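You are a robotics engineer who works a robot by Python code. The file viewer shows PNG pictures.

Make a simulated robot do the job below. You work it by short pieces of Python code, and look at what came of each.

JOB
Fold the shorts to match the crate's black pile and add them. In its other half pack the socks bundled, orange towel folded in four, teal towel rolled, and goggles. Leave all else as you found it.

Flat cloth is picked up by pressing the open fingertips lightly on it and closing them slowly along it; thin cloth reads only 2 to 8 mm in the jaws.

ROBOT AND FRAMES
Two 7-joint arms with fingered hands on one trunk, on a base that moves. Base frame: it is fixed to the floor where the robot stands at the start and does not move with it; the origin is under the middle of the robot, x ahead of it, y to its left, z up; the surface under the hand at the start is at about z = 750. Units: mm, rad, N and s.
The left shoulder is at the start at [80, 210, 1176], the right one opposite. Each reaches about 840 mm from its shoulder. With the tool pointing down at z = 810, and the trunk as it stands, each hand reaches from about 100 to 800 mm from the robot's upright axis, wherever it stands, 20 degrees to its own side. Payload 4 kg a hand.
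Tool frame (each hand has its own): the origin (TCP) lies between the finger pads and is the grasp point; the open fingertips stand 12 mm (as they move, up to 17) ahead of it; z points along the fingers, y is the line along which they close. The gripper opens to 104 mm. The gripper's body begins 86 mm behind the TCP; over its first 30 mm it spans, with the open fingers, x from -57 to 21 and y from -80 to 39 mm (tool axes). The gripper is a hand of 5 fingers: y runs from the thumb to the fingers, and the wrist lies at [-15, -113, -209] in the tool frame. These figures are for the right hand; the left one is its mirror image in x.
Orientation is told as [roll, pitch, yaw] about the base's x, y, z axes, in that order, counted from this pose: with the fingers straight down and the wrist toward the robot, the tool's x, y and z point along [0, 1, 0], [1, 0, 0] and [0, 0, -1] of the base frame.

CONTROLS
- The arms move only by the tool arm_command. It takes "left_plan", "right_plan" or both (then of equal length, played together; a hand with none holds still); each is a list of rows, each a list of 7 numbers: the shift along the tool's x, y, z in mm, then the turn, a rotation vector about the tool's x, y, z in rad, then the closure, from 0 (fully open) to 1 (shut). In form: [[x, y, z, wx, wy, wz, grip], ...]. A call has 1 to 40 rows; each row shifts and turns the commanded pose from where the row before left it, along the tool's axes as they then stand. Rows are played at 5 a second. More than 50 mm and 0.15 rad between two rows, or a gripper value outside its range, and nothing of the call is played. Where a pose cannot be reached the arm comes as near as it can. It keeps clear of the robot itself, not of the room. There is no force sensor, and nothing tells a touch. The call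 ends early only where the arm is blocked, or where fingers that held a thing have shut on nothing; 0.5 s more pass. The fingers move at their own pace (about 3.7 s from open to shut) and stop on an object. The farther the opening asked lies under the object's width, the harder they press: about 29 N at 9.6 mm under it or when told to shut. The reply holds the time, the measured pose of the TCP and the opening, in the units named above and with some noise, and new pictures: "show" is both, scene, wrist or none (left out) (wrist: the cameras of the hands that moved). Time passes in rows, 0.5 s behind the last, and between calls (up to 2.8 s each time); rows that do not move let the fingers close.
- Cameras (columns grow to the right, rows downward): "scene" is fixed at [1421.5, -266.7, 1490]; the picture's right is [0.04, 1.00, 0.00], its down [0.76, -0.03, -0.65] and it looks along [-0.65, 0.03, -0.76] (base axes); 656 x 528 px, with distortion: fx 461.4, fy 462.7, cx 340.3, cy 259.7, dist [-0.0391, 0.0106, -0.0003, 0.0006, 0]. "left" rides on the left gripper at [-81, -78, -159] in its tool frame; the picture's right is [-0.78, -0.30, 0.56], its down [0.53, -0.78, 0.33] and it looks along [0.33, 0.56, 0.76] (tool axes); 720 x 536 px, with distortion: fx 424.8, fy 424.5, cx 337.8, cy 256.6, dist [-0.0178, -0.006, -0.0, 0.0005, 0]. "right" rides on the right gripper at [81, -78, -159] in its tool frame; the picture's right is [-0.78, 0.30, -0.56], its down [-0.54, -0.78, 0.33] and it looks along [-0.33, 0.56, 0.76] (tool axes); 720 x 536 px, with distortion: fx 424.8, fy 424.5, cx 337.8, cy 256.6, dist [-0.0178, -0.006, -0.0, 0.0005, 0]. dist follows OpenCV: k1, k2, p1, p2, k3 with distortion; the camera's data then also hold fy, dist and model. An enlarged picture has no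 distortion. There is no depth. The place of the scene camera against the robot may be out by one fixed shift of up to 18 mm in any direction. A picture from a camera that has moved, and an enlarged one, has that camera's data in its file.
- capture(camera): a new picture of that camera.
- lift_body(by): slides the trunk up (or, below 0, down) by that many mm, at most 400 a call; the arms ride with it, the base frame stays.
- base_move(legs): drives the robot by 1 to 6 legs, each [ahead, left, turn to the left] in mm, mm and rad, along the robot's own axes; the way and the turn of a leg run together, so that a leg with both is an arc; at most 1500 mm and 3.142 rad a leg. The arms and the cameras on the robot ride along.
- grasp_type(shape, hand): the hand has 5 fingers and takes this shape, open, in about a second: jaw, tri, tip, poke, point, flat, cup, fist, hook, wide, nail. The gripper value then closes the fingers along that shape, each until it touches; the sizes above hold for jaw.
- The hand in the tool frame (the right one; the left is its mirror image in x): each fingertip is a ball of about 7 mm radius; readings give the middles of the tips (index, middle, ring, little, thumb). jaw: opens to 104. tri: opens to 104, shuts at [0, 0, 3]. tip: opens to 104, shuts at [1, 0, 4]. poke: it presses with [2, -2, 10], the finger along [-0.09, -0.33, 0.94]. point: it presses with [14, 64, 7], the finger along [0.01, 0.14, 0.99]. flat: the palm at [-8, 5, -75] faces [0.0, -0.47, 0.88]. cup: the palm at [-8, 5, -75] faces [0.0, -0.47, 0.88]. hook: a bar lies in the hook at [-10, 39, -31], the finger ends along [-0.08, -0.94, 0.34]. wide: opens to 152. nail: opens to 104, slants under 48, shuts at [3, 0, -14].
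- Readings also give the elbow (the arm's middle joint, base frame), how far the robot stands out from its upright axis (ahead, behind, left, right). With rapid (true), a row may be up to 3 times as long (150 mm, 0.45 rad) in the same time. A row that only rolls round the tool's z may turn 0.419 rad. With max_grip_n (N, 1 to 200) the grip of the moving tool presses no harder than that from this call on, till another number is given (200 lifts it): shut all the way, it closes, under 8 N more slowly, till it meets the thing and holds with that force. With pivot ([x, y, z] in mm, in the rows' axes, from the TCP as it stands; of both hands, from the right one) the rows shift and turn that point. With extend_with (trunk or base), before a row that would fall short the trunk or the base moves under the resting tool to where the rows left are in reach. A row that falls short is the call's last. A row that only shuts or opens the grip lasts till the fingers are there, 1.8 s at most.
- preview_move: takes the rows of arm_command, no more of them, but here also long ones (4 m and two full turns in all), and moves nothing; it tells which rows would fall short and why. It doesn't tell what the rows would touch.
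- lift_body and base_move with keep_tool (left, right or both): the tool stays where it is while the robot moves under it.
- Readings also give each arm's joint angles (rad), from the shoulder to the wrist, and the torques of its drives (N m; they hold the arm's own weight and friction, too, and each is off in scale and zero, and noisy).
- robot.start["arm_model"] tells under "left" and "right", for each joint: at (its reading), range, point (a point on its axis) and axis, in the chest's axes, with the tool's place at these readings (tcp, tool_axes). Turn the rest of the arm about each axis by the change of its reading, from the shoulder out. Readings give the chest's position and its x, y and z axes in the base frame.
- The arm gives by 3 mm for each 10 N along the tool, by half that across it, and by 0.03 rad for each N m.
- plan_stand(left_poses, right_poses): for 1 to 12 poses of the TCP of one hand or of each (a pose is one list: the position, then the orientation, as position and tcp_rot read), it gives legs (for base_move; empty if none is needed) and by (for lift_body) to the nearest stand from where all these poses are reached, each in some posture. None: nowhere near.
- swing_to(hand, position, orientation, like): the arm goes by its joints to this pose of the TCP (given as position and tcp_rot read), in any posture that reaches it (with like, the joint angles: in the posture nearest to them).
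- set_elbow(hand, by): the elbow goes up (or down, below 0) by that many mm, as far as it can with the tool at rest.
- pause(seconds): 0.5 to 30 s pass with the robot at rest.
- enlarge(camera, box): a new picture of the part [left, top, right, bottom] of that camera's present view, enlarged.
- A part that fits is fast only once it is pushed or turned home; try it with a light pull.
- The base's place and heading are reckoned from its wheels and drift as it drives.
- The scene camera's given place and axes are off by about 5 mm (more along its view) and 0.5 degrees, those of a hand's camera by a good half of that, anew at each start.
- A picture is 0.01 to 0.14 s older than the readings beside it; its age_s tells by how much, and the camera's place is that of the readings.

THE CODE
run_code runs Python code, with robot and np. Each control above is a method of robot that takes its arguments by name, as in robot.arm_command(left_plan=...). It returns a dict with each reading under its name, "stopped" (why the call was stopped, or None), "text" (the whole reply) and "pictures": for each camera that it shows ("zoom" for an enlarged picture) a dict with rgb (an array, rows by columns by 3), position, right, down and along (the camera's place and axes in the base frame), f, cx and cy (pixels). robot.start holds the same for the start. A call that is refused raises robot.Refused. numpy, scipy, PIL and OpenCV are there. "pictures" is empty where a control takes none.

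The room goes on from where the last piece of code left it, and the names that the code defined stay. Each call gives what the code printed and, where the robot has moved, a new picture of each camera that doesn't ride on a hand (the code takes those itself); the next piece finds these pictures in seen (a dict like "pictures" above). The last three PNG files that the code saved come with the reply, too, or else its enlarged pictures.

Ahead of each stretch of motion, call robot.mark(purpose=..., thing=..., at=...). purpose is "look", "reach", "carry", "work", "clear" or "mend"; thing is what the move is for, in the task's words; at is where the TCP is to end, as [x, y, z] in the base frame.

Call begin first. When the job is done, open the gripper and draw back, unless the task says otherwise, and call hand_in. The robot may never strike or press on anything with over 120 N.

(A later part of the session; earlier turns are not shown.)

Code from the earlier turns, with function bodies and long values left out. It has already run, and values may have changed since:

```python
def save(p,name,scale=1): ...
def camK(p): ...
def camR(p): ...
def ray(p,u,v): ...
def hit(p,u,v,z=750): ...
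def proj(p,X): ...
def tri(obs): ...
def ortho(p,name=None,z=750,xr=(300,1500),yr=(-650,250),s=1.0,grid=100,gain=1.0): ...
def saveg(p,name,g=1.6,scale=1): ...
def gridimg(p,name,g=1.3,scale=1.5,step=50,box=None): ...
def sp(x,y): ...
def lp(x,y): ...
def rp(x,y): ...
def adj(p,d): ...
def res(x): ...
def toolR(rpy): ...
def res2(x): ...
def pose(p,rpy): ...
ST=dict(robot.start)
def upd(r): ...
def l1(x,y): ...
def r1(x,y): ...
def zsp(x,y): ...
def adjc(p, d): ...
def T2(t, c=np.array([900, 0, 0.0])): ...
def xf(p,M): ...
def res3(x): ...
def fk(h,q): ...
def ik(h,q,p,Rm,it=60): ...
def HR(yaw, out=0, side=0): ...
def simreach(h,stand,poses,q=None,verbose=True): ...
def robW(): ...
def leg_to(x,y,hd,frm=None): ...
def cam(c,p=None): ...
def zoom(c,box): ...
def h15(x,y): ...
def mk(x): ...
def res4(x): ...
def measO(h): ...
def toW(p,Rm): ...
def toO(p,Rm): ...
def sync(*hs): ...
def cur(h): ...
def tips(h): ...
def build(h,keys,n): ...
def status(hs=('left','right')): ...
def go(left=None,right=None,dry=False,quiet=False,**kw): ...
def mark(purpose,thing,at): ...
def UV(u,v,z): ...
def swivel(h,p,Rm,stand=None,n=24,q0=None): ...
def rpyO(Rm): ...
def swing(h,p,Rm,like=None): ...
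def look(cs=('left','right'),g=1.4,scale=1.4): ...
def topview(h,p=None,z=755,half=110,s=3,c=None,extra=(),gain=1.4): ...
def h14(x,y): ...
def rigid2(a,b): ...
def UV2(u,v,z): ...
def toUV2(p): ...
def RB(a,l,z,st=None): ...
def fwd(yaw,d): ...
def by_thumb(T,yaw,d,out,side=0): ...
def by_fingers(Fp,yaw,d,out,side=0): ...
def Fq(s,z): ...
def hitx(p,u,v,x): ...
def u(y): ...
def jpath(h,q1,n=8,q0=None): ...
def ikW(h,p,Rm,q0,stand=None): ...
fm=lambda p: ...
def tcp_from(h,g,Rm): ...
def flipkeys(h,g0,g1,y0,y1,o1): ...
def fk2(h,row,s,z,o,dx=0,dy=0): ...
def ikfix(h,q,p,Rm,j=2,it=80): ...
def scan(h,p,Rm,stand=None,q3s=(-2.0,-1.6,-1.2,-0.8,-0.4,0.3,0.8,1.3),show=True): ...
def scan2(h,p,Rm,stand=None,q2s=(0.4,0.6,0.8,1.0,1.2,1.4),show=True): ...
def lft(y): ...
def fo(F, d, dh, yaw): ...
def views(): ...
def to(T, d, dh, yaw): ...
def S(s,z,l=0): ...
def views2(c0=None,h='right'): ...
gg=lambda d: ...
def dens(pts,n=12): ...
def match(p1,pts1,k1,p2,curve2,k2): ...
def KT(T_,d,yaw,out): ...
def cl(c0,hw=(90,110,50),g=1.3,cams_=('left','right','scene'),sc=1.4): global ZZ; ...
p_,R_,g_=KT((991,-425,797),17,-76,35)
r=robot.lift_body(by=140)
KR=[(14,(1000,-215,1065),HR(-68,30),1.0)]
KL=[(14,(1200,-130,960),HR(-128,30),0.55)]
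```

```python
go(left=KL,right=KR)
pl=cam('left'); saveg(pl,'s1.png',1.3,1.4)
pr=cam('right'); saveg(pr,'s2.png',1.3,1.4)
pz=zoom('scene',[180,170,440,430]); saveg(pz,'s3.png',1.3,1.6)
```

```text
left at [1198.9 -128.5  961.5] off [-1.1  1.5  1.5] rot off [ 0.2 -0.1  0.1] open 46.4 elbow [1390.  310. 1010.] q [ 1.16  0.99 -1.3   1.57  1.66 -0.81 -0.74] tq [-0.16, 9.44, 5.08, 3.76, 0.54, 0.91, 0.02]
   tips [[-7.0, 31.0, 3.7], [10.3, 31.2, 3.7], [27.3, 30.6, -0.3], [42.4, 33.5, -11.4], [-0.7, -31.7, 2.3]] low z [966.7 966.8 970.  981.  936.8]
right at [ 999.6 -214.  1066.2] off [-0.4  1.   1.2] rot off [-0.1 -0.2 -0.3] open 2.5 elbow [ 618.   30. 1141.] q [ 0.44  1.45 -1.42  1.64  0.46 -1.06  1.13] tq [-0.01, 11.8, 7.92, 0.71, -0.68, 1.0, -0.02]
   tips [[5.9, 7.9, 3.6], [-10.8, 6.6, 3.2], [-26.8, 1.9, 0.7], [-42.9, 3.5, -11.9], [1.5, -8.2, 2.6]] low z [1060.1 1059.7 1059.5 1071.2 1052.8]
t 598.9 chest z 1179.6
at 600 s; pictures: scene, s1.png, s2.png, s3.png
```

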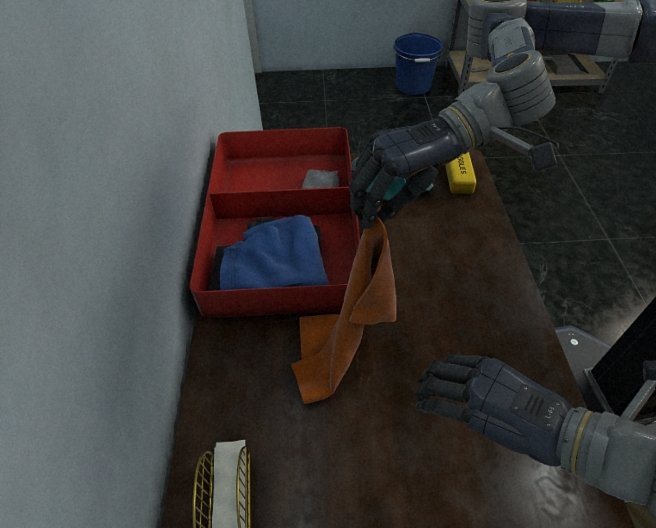

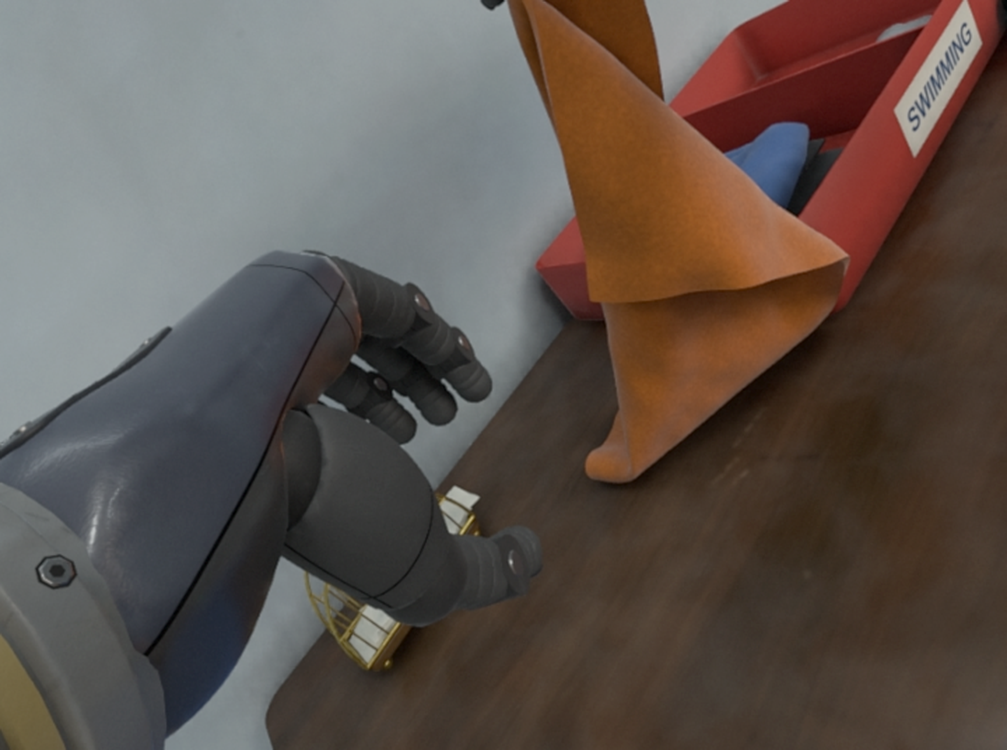

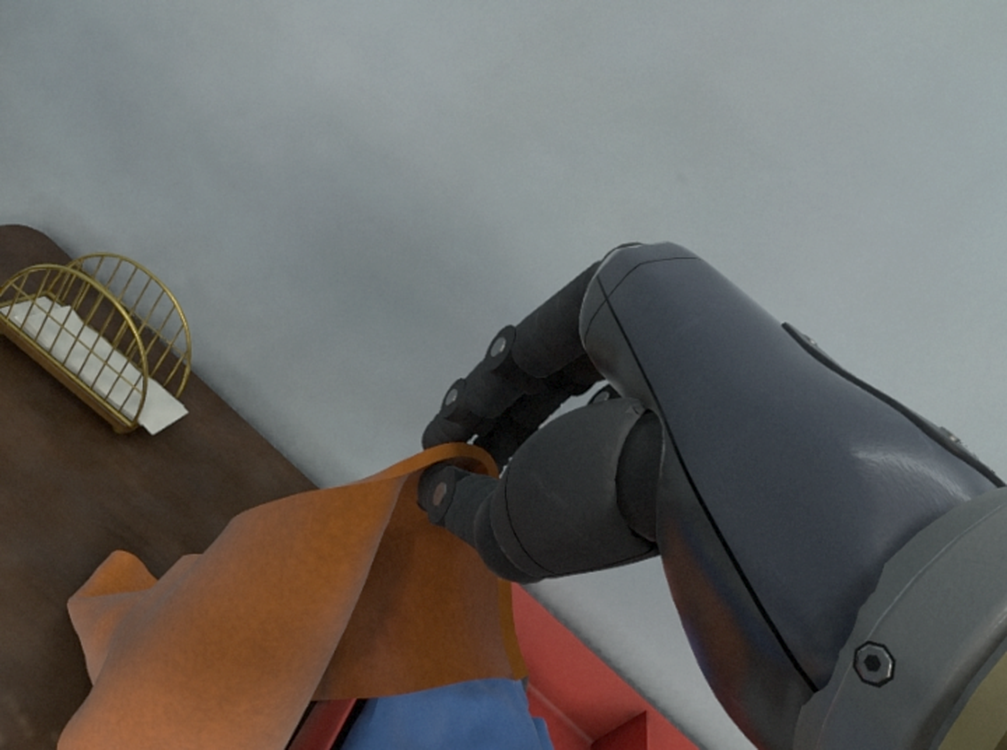

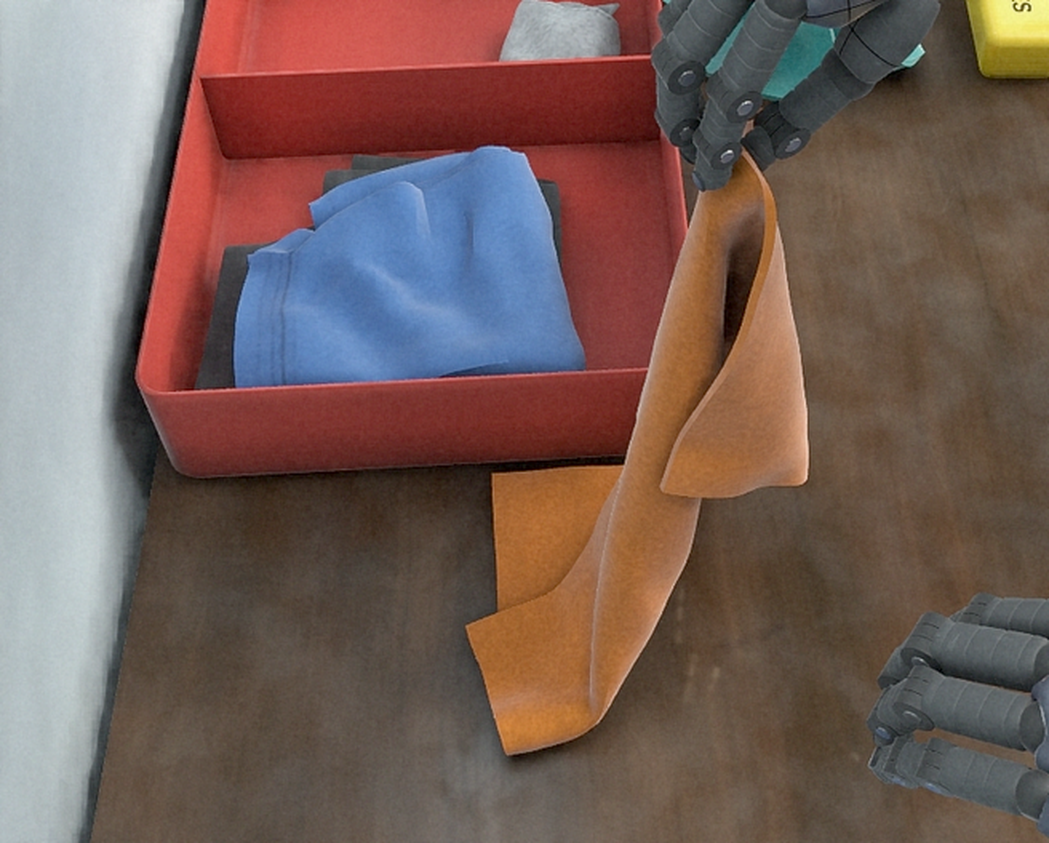

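```python
print('B',tri([(pz,662/1.6,490/1.6),(pl,592/1.4,301/1.4)]))
print('fold',tri([(pz,805/1.6,483/1.6),(pl,848/1.4,258/1.4)]))
print('edge');E1=match(pl,[(590,270),(572,200),(555,120),(540,50),(532,10)],1.4,pz,[(662,490),(680,440),(720,375),(750,310),(768,250),(770,210),(750,160)],1.6)
print('long');E2=match(pl,[(640,301),(700,291),(750,287),(800,272)],1.4,pz,[(662,490),(700,497),(735,496),(770,487),(805,483)],1.6)
for q_ in [(493,473),(467,626),(508,755),(598,722)]: print(np.round(hit(pz,q_[0]/1.6,q_[1]/1.6,755)))
print('bottom',tri([(pz,598/1.6,722/1.6),(pl,635/1.4,478/1.4)]))
```

```text
B (array([1056.36327636, -242.01324651,  905.59376638]), [np.float64(4.903757119834937), np.float64(4.903757119834814)])
fold (array([ 987.7934414 , -156.32777663,  838.64786724]), [np.float64(17.45095681130053), np.float64(17.45095681130069)])
edge
(590, 270) [1051.1 -238.6  919.5] 0.18 [668. 473.]
(572, 200) [1043.4 -223.7  962.2] 0.15 [703. 402.]
(555, 120) [1034.7 -208.3 1002.6] 0.39 [742. 326.]
(540, 50) [1025.3 -200.  1032.6] 0.41 [765. 260.]
(532, 10) [1017.  -198.6 1048.4] 0.06 [770. 217.]
long
(640, 301) [1046.  -222.9  889.4] 0.95 [700. 497.]
(700, 291) [1039.8 -184.   888.4] 0.04 [782. 486.]
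(750, 287) [1026.5 -169.5  874. ] 2.77 [805. 483.]
(800, 272) [1006.4 -163.1  855.6] 10.18 [805. 483.]
[ 938. -330.  755.]
[1035. -342.  755.]
[1108. -320.  755.]
[1092. -274.  755.]
bottom (array([1100.86958849, -273.81446255,  768.94793476]), [np.float64(2.1368186433171825), np.float64(2.1368186433174103)])
at 600 s; pictures: none, as the robot has not moved
```

```python
zl=zoom('left',[340,0,720,285]); saveg(zl,'s1.png',1.4,1.5)
pz=zoom('scene',[310,210,440,340]); saveg(pz,'s2.png',1.3,1.8)
zr=zoom('right',[0,260,400,536]); saveg(zr,'s3.png',1.4,1.5)
```

```text
at 601 s; pictures: s1.png, s2.png, s3.png
```

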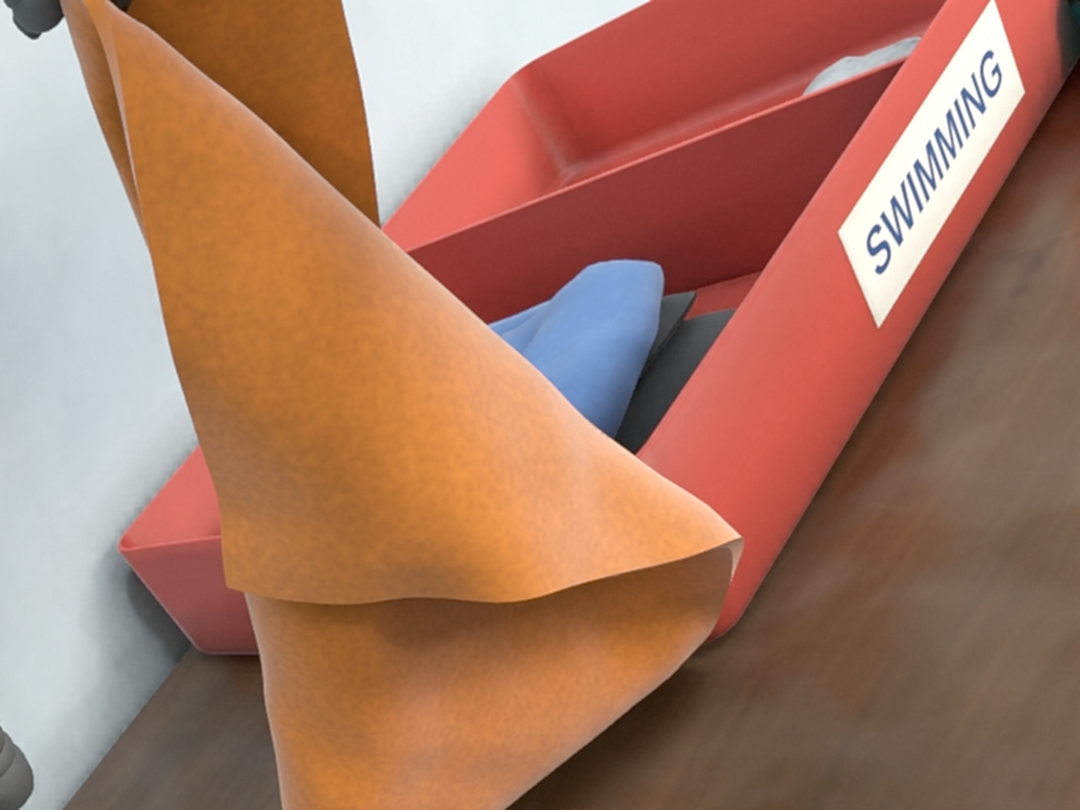

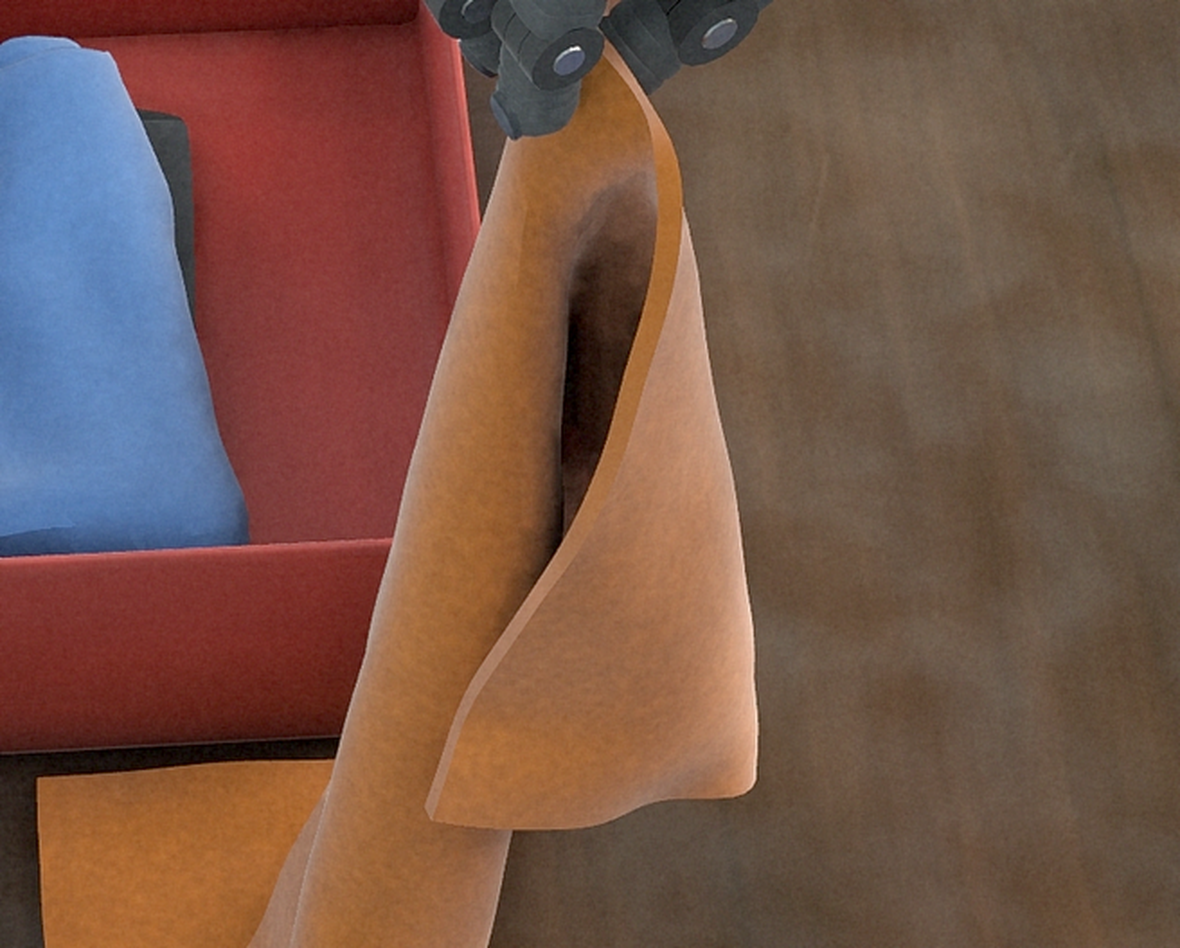

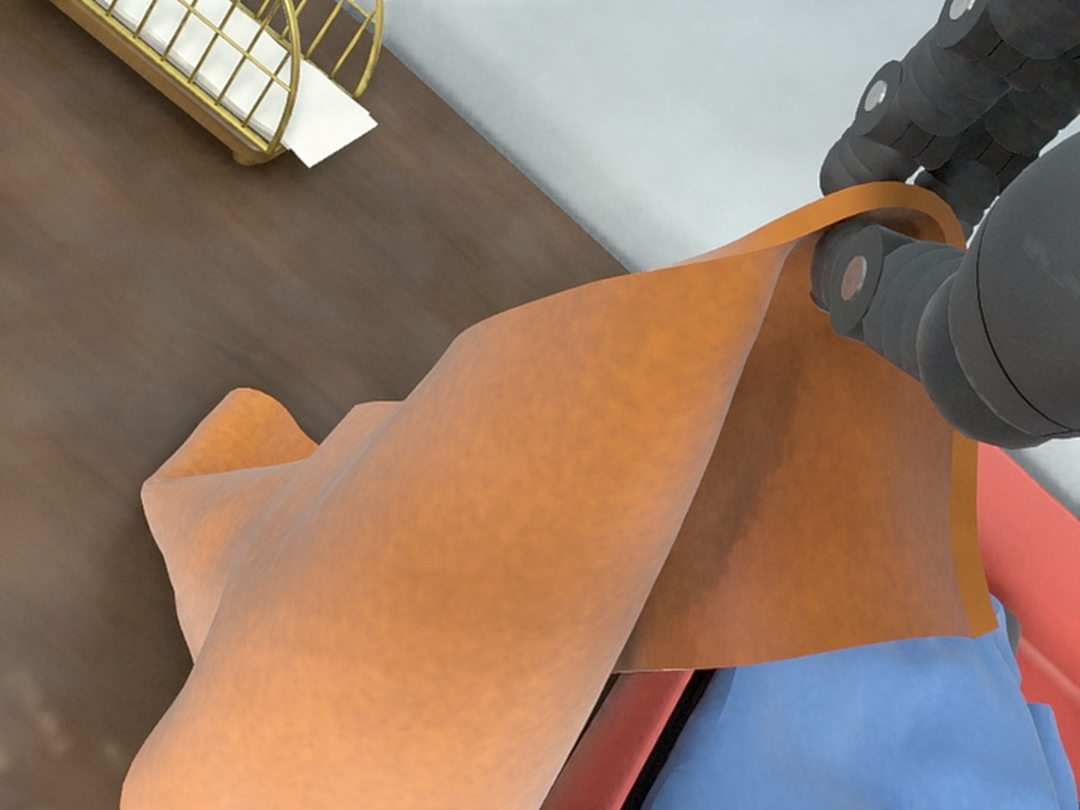

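```python
print('B',tri([(pz,435/1.8,821/1.8),(zl,227/1.5,587/1.5)]), tri([(pz,435/1.8,821/1.8),(zl,227/1.5,587/1.5),(zr,356/1.5,403/1.5)]))
print('fold',tri([(pz,752/1.8,788/1.8),(zl,741/1.5,538/1.5)]))
print('edge');E1=match(zl,[(221,520),(200,440),(165,320),(140,200),(122,90)],1.5,pz,[(435,821),(455,745),(475,695),(540,600),(590,525),(630,410),(665,310),(682,220),(675,160)],1.8)
print('long');E2=match(zl,[(280,601),(350,604),(430,598),(510,601),(600,578),(680,556)],1.5,pz,[(435,821),(500,828),(560,829),(610,820),(655,801),(730,798),(752,788)],1.8)
n_=np.cross(E1[2]-E2[0],E2[3]-E2[0]); print(n_/np.linalg.norm(n_))
```

```text
B (array([1056.9133389 , -238.93752472,  912.25640888]), [np.float64(0.5246662037563178), np.float64(0.524666203756258)]) (array([1057.26408418, -238.72640489,  912.47844157]), [np.float64(0.6996896339682606), np.float64(0.4284701119533352), np.float64(0.3291304663797284)])
fold (array([ 986.35367924, -155.59371357,  837.16859691]), [np.float64(15.035649987905414), np.float64(15.03564998790526)])
edge
(221, 520) [1048.4 -234.1  930. ] 0.1 [458. 737.]
(200, 440) [1044.5 -224.1  955.6] 0.31 [513. 640.]
(165, 320) [1041.6 -210.3  989.9] 0.01 [593. 515.]
(140, 200) [1033.1 -202.8 1016.9] 0.19 [639. 385.]
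(122, 90) [1024.2 -197.2 1038.6] 0.16 [674. 265.]
long
(280, 601) [1046.  -237.9  895.4] 0.38 [435. 821.]
(350, 604) [1046.7 -209.8  893.2] 0.06 [572. 827.]
(430, 598) [1036.6 -192.8  884.8] 0.12 [648. 804.]
(510, 601) [1031.  -173.9  877.4] 0.06 [732. 797.]
(600, 578) [1014.4 -165.2  863.1] 4.71 [752. 788.]
(680, 556) [ 998.3 -159.9  848. ] 10.43 [752. 788.]
[-0.97474956 -0.22245326  0.01943813]
at 601 s; pictures: none, as the robot has not moved
```

```python
print(HR(-122,0,-45)[:,2])
qL=np.array(ST['left_joint angles']); 
for yaw_,out_,side_ in [(-122,0,-45),(-122,15,-45),(-115,15,-50),(-112,20,-55),(-122,15,-35)]:
    for P_ in [(1045,-150,925),(1045,-190,925)]:
        q_,e_,el_=ikW('left',np.array(P_,float),HR(yaw_,out_,side_),qL); print(yaw_,out_,side_,P_,np.round(q_,2),np.round(e_,1),np.round(el_))
print([j['range'] for j in robot.start['arm_model']['left']['joints']] if 'joints' in robot.start['arm_model']['left'] else robot.start['arm_model']['left'].keys())
KR=[(12,(985,-170,1080),HR(-15,25),1.0)]
KL=[(12,(1170,-150,965),HR(-118,15,-45),0.6)]
go(left=KL,right=KR,dry=True)
```

```text
[-0.59966056  0.37470951 -0.70710678]
-122 0 -45 (1045, -150, 925) [ 0.5   1.17 -1.27  0.92  1.99 -1.16 -0.26] 0.0 [1326.  150. 1058.]
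-122 0 -45 (1045, -190, 925) [ 0.34  1.23 -1.21  0.63  2.04 -1.22 -0.38] 0.0 [1292.  118. 1074.]
-122 15 -45 (1045, -150, 925) [ 0.69  1.01 -1.28  1.19  1.89 -0.89 -0.22] 0.0 [1344.  201. 1015.]
-122 15 -45 (1045, -190, 925) [ 0.54  1.06 -1.21  0.97  1.96 -0.93 -0.31] 0.0 [1324.  168. 1028.]
-115 15 -50 (1045, -150, 925) [ 0.75  0.95 -1.3   1.27  1.84 -0.79 -0.09] 0.0 [1346.  220. 1001.]
-115 15 -50 (1045, -190, 925) [ 0.6   1.   -1.22  1.07  1.92 -0.82 -0.18] 0.0 [1329.  186. 1013.]
-112 20 -55 (1045, -150, 925) [ 0.82  0.85 -1.32  1.35  1.81 -0.67 -0.03] 0.0 [1340.  246.  978.]
-112 20 -55 (1045, -190, 925) [ 0.67  0.91 -1.23  1.16  1.9  -0.69 -0.12] 0.0 [1327.  211.  990.]
-122 15 -35 (1045, -150, 925) [ 0.71  1.05 -1.33  1.3   1.73 -0.83 -0.15] 0.0 [1353.  201. 1027.]
-122 15 -35 (1045, -190, 925) [ 0.57  1.1  -1.26  1.09  1.81 -0.85 -0.25] 0.0 [1333.  170. 1038.]
dict_keys(['at', 'range', 'point', 'axis', 'slides', 'tcp', 'tool_axes'])
left max step 3.0 rot 0.068
right max step 4.1 rot 0.077
every row is in reach
left fingertips at the last pose, as now bent (base frame): [[1183.0, -162.0, 974.0], [1194.0, -167.0, 962.0], [1208.0, -173.0, 953.0], [1226.0, -180.0, 951.0], [1204.0, -105.0, 959.0]]
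right fingertips at the last pose, as now bent (base frame): [[1024.0, -157.0, 1080.0], [1020.0, -172.0, 1081.0], [1010.0, -187.0, 1081.0], [1003.0, -202.0, 1094.0], [1009.0, -159.0, 1075.0]]
left model: max err 0.3 lowest elbow [1391.  300. 1013.] last elbow [1382.  230. 1041.] q [ 0.87  1.11 -1.22  1.1   2.01 -1.1  -0.31]
right model: max err 0.1 lowest elbow [ 576.   53. 1141.] last elbow [ 576.   53. 1141.] q [ 0.61  1.46 -1.27  1.32  1.97 -0.9  -0.65]
at 601 s; pictures: scene
```

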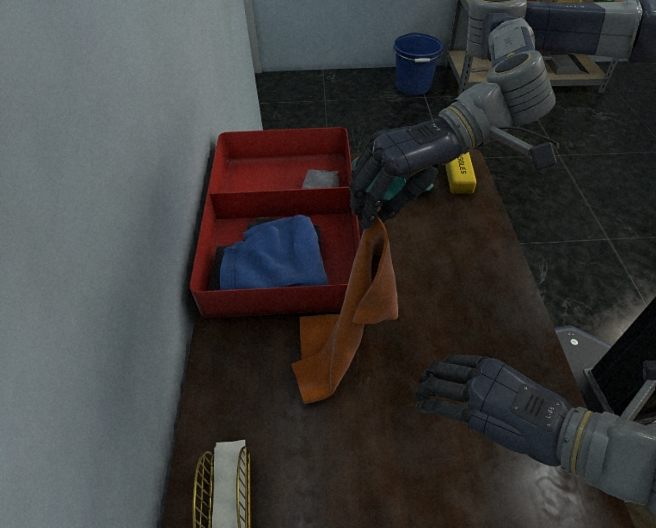

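```python
mark('reach','orange towel',(1045,-160,925))
go(left=KL,right=KR)
```

```text
left at [1169.2 -149.2  966.2] off [-0.8  0.8  1.2] rot off [-0.   0.1 -0.1] open 42.4 elbow [1382.  234. 1040.] q [ 0.88  1.12 -1.22  1.13  2.02 -1.1  -0.3 ] tq [0.79, 11.93, 4.84, 3.76, 0.91, 0.52, -0.1]
   tips [[-6.3, 27.9, 4.4], [11.1, 28.5, 3.8], [27.8, 29.0, 0.6], [42.5, 30.4, -12.0], [-0.6, -28.9, 3.1]] low z [965.8 954.  944.4 942.9 952.2]
right at [ 984.5 -170.4 1080.3] off [-0.5 -0.4  0.3] rot off [ 0.  -0.4  0. ] open 1.5 elbow [ 574.   54. 1135.] q [ 0.62  1.45 -1.25  1.34  1.95 -0.91 -0.63] tq [0.04, 12.02, 8.53, 1.15, 0.5, 1.42, -0.01]
   tips [[4.9, 7.3, 3.7], [-9.4, 5.2, 2.4], [-27.1, 0.5, 0.8], [-42.9, 3.5, -11.9], [2.1, -7.4, 2.8]] low z [1073.1 1073.3 1072.7 1085.5 1067.6]
t 604.5 chest z 1177.2
at 605 s; pictures: scene
```

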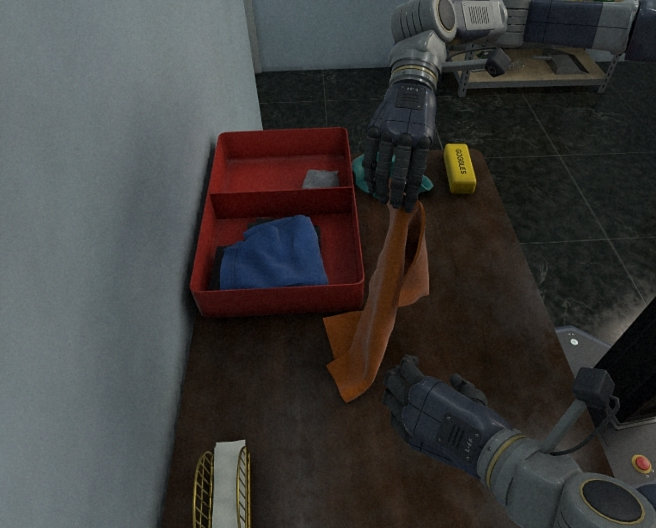

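```python
cl((1040,-160,940),hw=(220,220,80))
```

```text
at 605 s; pictures: s1.png, s2.png, s3.png
```

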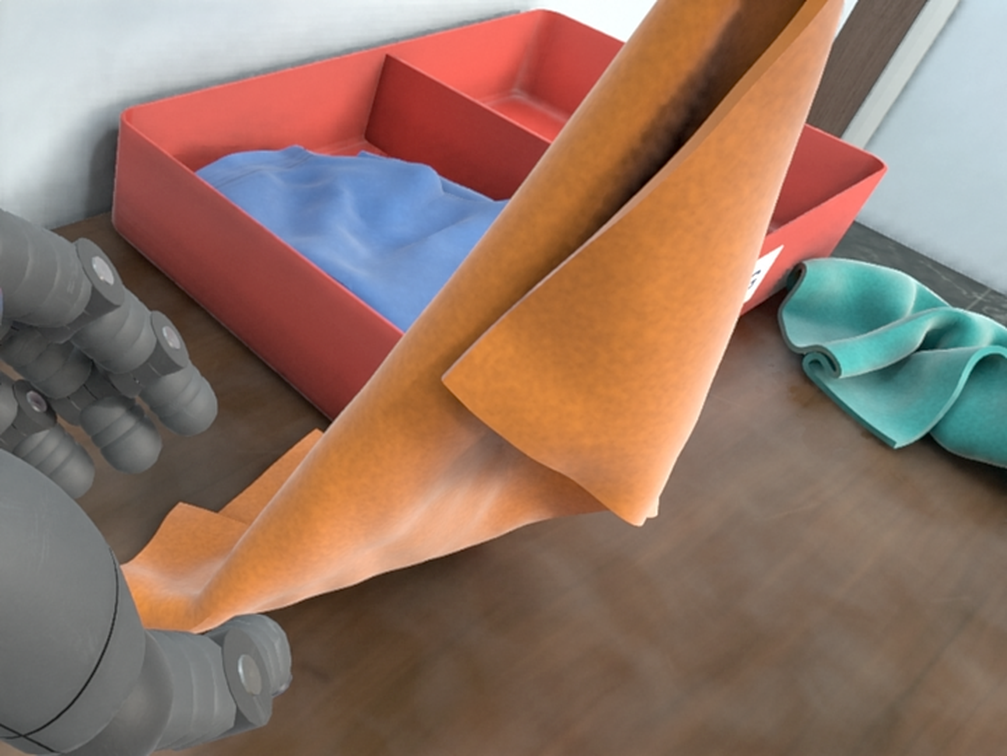

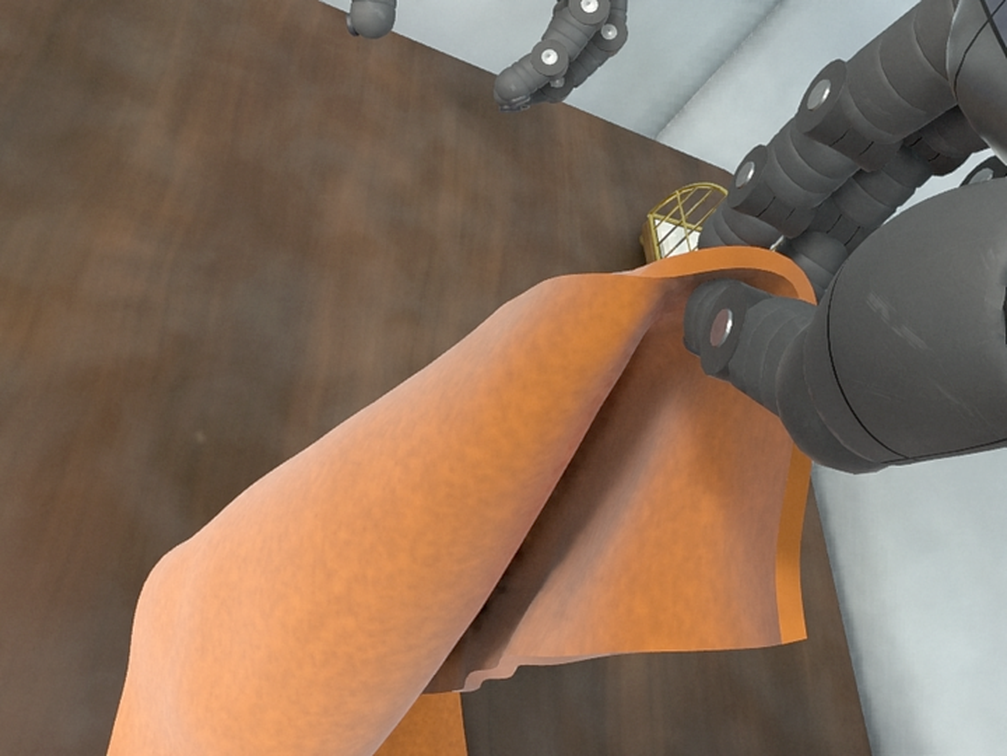

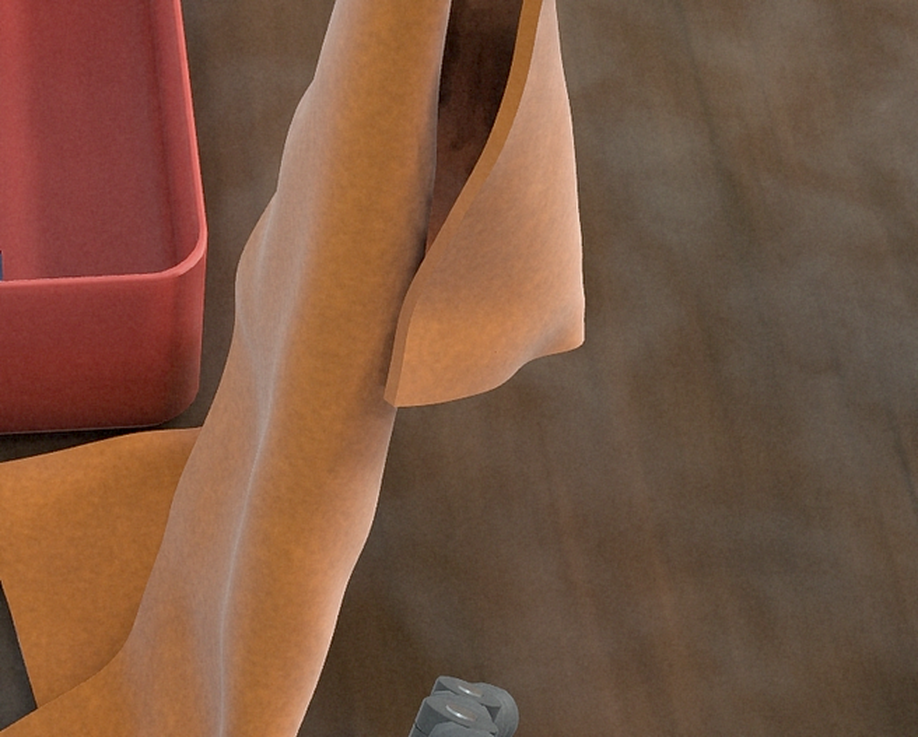

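```python
zl,zr,pz=ZZ['left'],ZZ['right'],ZZ['scene']
Bc=tri([(pz,396/1.4,405/1.4),(zl,443/1.4,379/1.4)]);print('B',Bc)
print('edge');E1=match(zl,[(480,340),(540,282),(600,230),(660,172),(730,100),(800,20)],1.4,pz,[(396,405),(405,340),(418,290),(445,235),(485,175),(515,110),(535,30),(540,0)],1.4)
print('long');E2=match(zl,[(470,412),(510,445),(560,472),(600,497)],1.4,pz,[(396,405),(440,404),(490,390),(530,360),(582,345)],1.4)
n_=np.cross(E1[1]-Bc[0],E2[1]-Bc[0]); print(n_/np.linalg.norm(n_))
print('col ridge');E3=match(zl,[(420,320),(480,245),(540,165),(360,392)],1.4,pz,[(330,100),(290,280),(262,430),(235,570),(222,700)],1.4)
print(zl['position'])
```

```text
B (array([1042.61488986, -175.59047455,  928.67184501]), [np.float64(0.023122484962433947), np.float64(0.02312248496270429)])
edge
(480, 340) [1034.1 -173.6  942.7] 0.27 [404. 345.]
(540, 282) [1025.1 -167.5  966.1] 0.03 [434. 258.]
(600, 230) [1022.  -159.4  988.3] 0.13 [475. 190.]
(660, 172) [1018.5 -153.  1009.1] 0.02 [510. 121.]
(730, 100) [1010.5 -148.8 1029.6] 0.23 [533.  37.]
(800, 20) [1012.9 -146.7 1049.3] 5.11 [540.   0.]
long
(470, 412) [1036.8 -165.6  919.8] 0.05 [429. 404.]
(510, 445) [1029.4 -152.3  912.7] 0.05 [473. 395.]
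(560, 472) [1017.8 -138.4  906.6] 0.1 [517. 370.]
(600, 497) [1009.6 -126.1  901.9] 0.18 [556. 352.]
[-0.76967529 -0.59514997 -0.23107675]
col ridge
(420, 320) [1021.9 -203.4  924.2] 0.67 [276. 355.]
(480, 245) [1008.8 -198.5  955.2] 0.73 [300. 235.]
(540, 165) [1000.1 -193.9  985.4] 0.86 [323. 130.]
(360, 392) [1034.8 -208.6  892. ] 0.16 [255. 465.]
[1259.52410151  -60.59276228 1120.06350205]
at 605 s; pictures: none, as the robot has not moved
```

```python
def KF(F_,d,yaw,out,side=0): return by_fingers(np.array(F_,float),yaw,d,out,side)
KL=[(6,*KF((1078,-204,928),50,-125,0,-45)),(9,*KF((1047,-195,923),48,-125,0,-45)),(14,*KF((1018,-163,932),44,-125,0,-45))]
go(left=KL,dry=True)
```

```text
left max step 19.1 rot 0.060
every row is in reach
left fingertips at the last pose, as now bent (base frame): [[1040.0, -155.0, 938.0], [1050.0, -162.0, 926.0], [1062.0, -171.0, 917.0], [1077.0, -183.0, 915.0], [1075.0, -110.0, 934.0]]
left model: max err 0.3 lowest elbow [1373.  208. 1047.] last elbow [1321.  141. 1065.] q [ 0.47  1.2  -1.28  0.91  2.03 -1.19 -0.27]
at 605 s; pictures: scene
```

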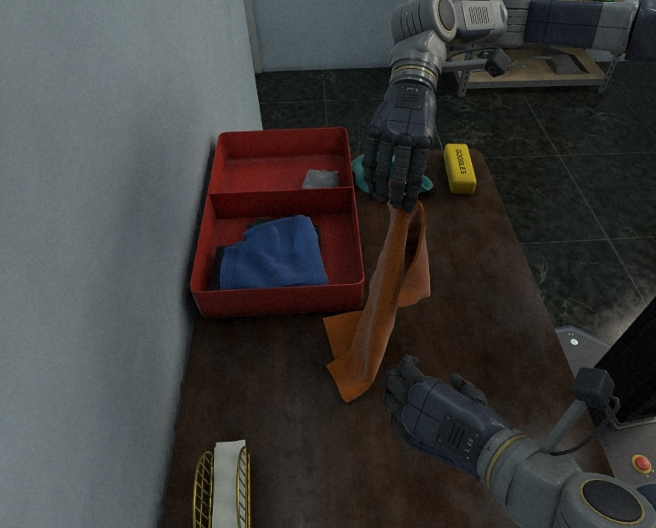

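```python
go(left=KL)
cl((1030,-155,935),hw=(150,150,55))
```

```text
left at [1032.1 -145.8  936.1] off [-0.8  0.8  1.3] rot off [ 0.1 -0.1 -0. ] open 31.5 elbow [1323.  144. 1066.] q [ 0.49  1.21 -1.29  0.94  2.03 -1.18 -0.26] tq [-0.31, 13.48, 5.04, 2.78, 1.01, 0.26, -0.13]
   tips [[-6.3, 22.8, 4.2], [10.6, 20.9, 4.3], [28.1, 21.9, 0.4], [42.9, 23.6, -12.3], [0.3, -23.3, 3.2]] low z [930.5 918.5 908.9 907.4 926.7]
t 608.4 chest z 1177.5
at 610 s; pictures: scene, s1.png, s2.png, s3.png
```

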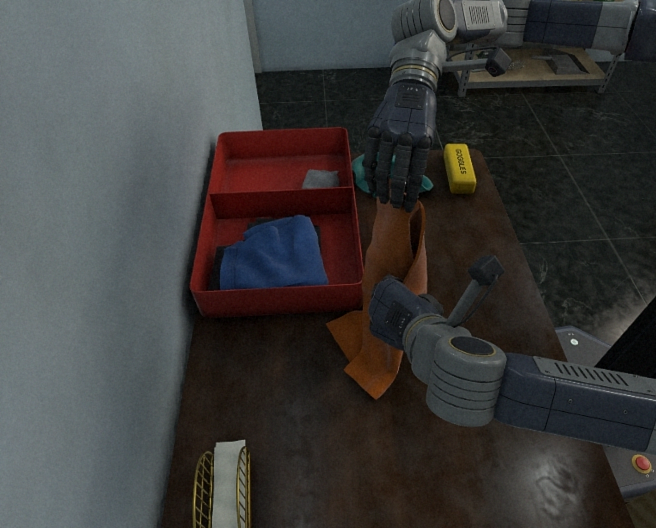

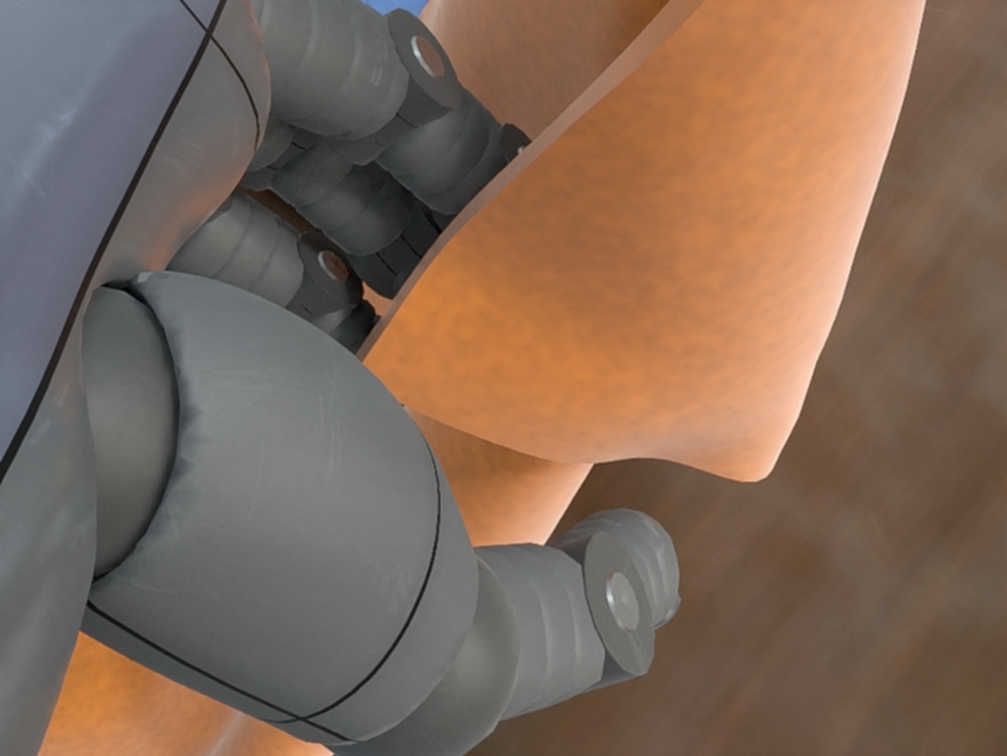

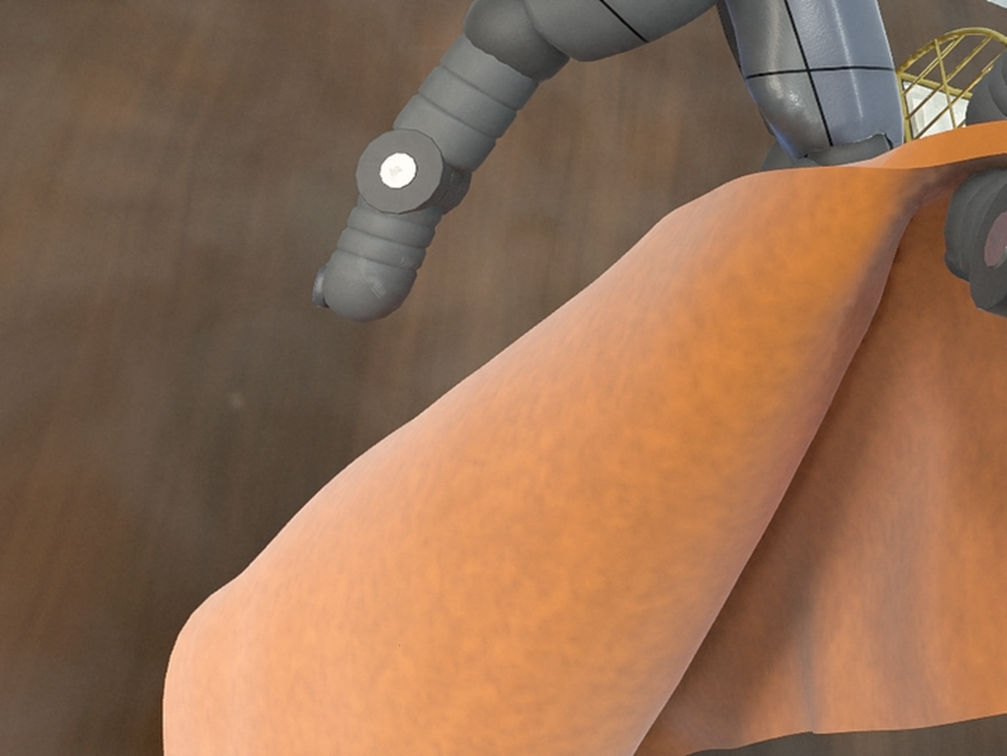

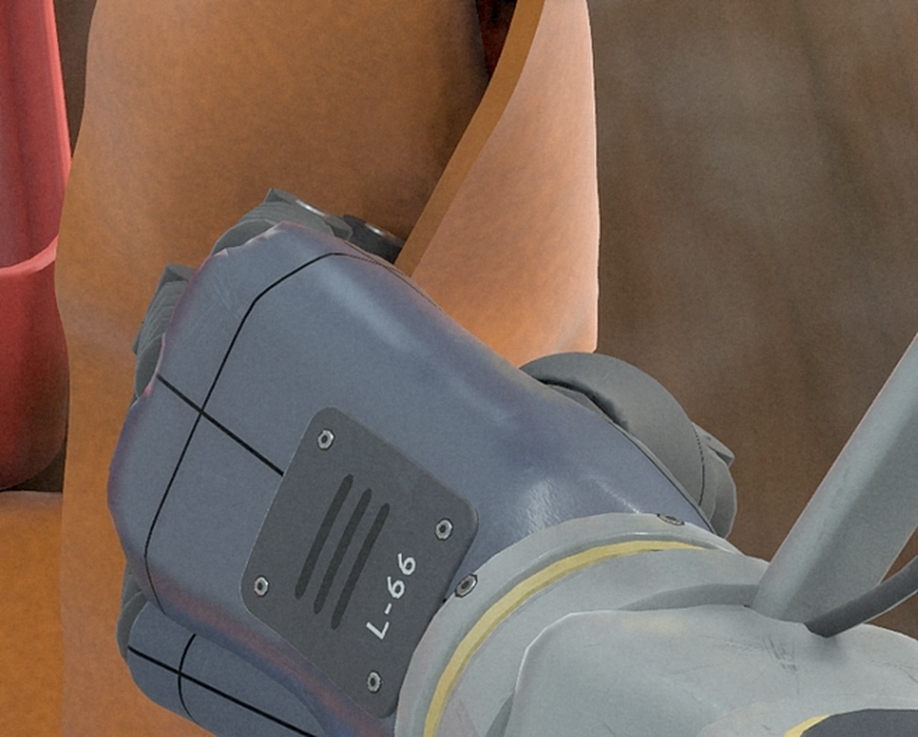

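```python
p_,R_,g_=KF((1021,-158,933),17,-125,0,-45)
KL=[(5,p_,R_,g_),(6,p_,R_,1.0),(7,p_,R_,1.0),(8,p_,R_,1.0)]
go(left=KL,max_grip_n=14)
print(p_,np.linalg.norm(p_-cur('right')[0]))
cl((1030,-155,935),hw=(150,150,55),cams_=('left',))
def arcpt(c_,rad,ang): return np.array(c_,float)+rad*np.array([np.cos(np.radians(ang)),0,np.sin(np.radians(ang))])
KR=[(6,(992,-195,1105),HR(-35,25),1.0),(12,(1005,-235,1145),HR(-58,25),1.0),(18,(1015,-275,1185),HR(-72,25),1.0)]
KL=[(6,arcpt((992,-188,1105),148,-48),HR(-120,8,-33),1.0),(12,arcpt((1005,-233,1145),150,-20),HR(-114,18,-14),1.0),(18,arcpt((1015,-275,1185),154,0),HR(-108,25,0),1.0)]
go(left=KL,right=KR,dry=True)
```

```text
left at [1027.4 -152.2  936.8] off [-0.8  0.5  1. ] rot off [ 0.1  0.  -0.1] open 4.2 elbow [1317.  138. 1068.] q [ 0.46  1.22 -1.28  0.9   2.03 -1.19 -0.27] tq [0.22, 13.11, 4.54, 3.32, 0.92, 0.32, -0.06]
   tips [[-6.4, 9.7, 4.1], [11.3, 8.1, 2.9], [27.9, 5.6, 0.2], [42.0, 6.6, -12.3], [-0.3, -3.7, 1.9]] low z [931.4 919.7 909.9 908.7 928.7]
t 612.4 chest z 1177.5
[1028.19231157 -152.65952677  935.82842712] 151.49821852354447
left max step 21.6 rot 0.068
right max step 10.4 rot 0.067
every row is in reach
left fingertips at the last pose, as now bent (base frame): [[1192.0, -268.0, 1187.0], [1209.0, -271.0, 1187.0], [1227.0, -271.0, 1188.0], [1242.0, -272.0, 1200.0], [1201.0, -256.0, 1184.0]]
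right fingertips at the last pose, as now bent (base frame): [[1055.0, -270.0, 1186.0], [1040.0, -273.0, 1186.0], [1023.0, -275.0, 1186.0], [1007.0, -278.0, 1199.0], [1048.0, -258.0, 1180.0]]
left model: max err 0.3 lowest elbow [1324.  140. 1072.] last elbow [1366.  159. 1230.] q [ 0.63  1.76 -1.3   1.1   1.55 -0.82  0.08]
right model: max err 0.0 lowest elbow [ 573.   53. 1143.] last elbow [ 674.   35. 1296.] q [ 0.27  1.97 -1.6   1.17  1.13 -0.94  0.97]
at 613 s; pictures: scene, s1.png
```

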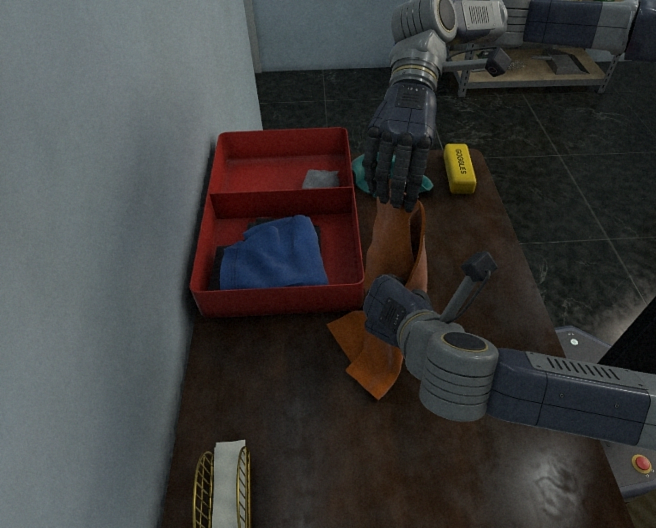

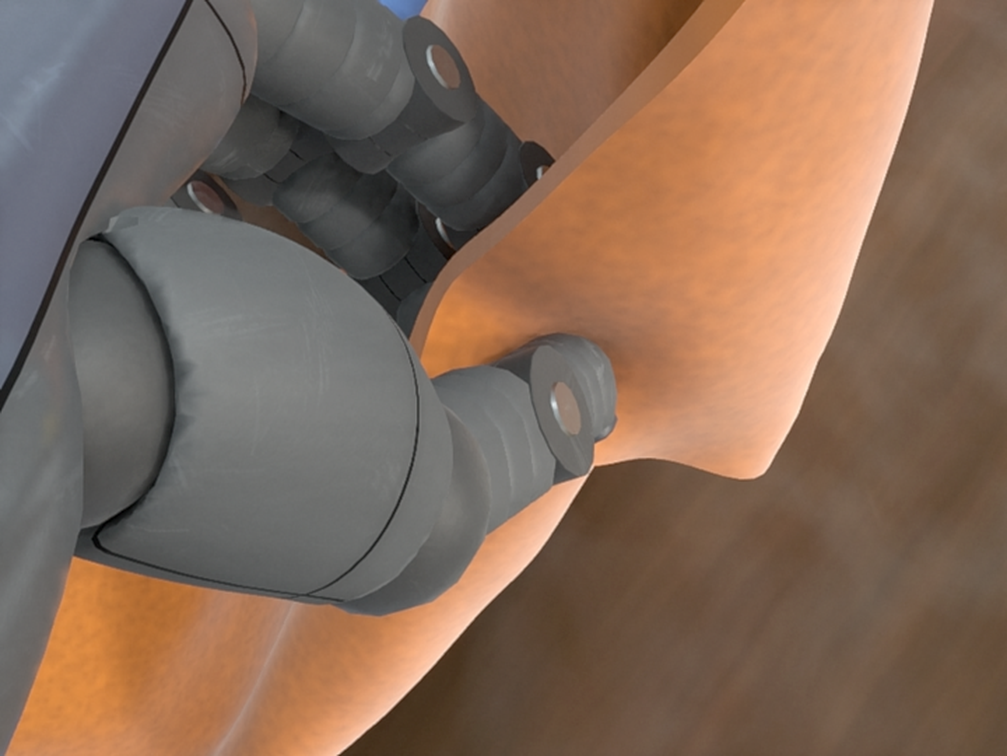

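```python
mark('work','orange towel',(1090,-275,1185))
go(left=KL,right=KR)
```

```text
left at [1168.2 -273.8 1186.2] off [-0.8  1.2  1.2] rot off [0.1 0.1 0.1] open 4.1 elbow [1367.  162. 1231.] q [ 0.64  1.76 -1.28  1.13  1.53 -0.83  0.1 ] tq [0.72, 13.37, 5.53, 0.0, -0.31, 1.34, 0.0]
   tips [[-6.4, 9.7, 4.1], [11.3, 8.1, 2.9], [28.0, 3.5, 0.2], [42.6, 5.9, -11.9], [-1.4, -3.7, 0.3]] low z [1179.6 1180.  1180.4 1192.4 1177.4]
right at [1014.7 -274.4 1185.7] off [-0.3  0.6  0.7] rot off [-0.2  0.2 -0. ] open 1.6 elbow [ 670.   31. 1280.] q [ 0.27  1.92 -1.51  1.18  1.06 -1.    0.94] tq [0.39, 13.11, 6.85, -2.98, -0.6, 1.09, 0.01]
   tips [[6.2, 7.1, 3.5], [-9.5, 7.3, 3.3], [-27.1, 0.5, 0.8], [-42.9, 3.5, -11.9], [-0.4, -8.2, 1.8]] low z [1178.5 1178.8 1178.3 1191.1 1173.6]
t 617.3 chest z 1178.1
at 617 s; pictures: scene
```

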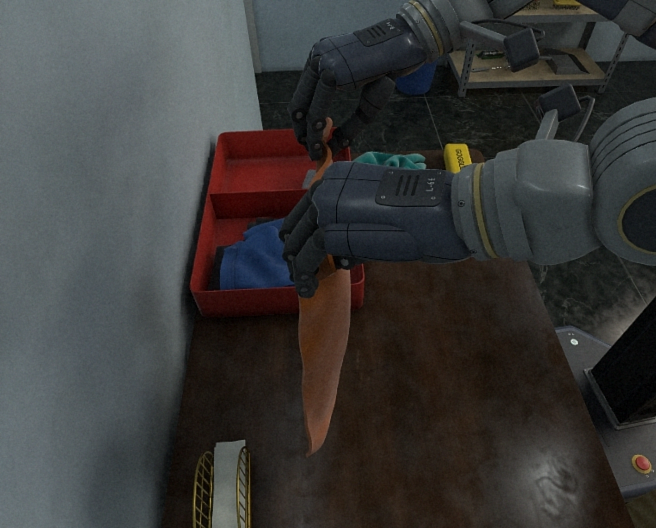

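```python
pl=cam('left'); saveg(pl,'s1.png',1.3,1.4)
pr=cam('right'); saveg(pr,'s2.png',1.3,1.4)
pz=zoom('scene',[190,160,490,460]); saveg(pz,'s3.png',1.3,1.6)
```

```text
at 620 s; pictures: s1.png, s2.png, s3.png
```

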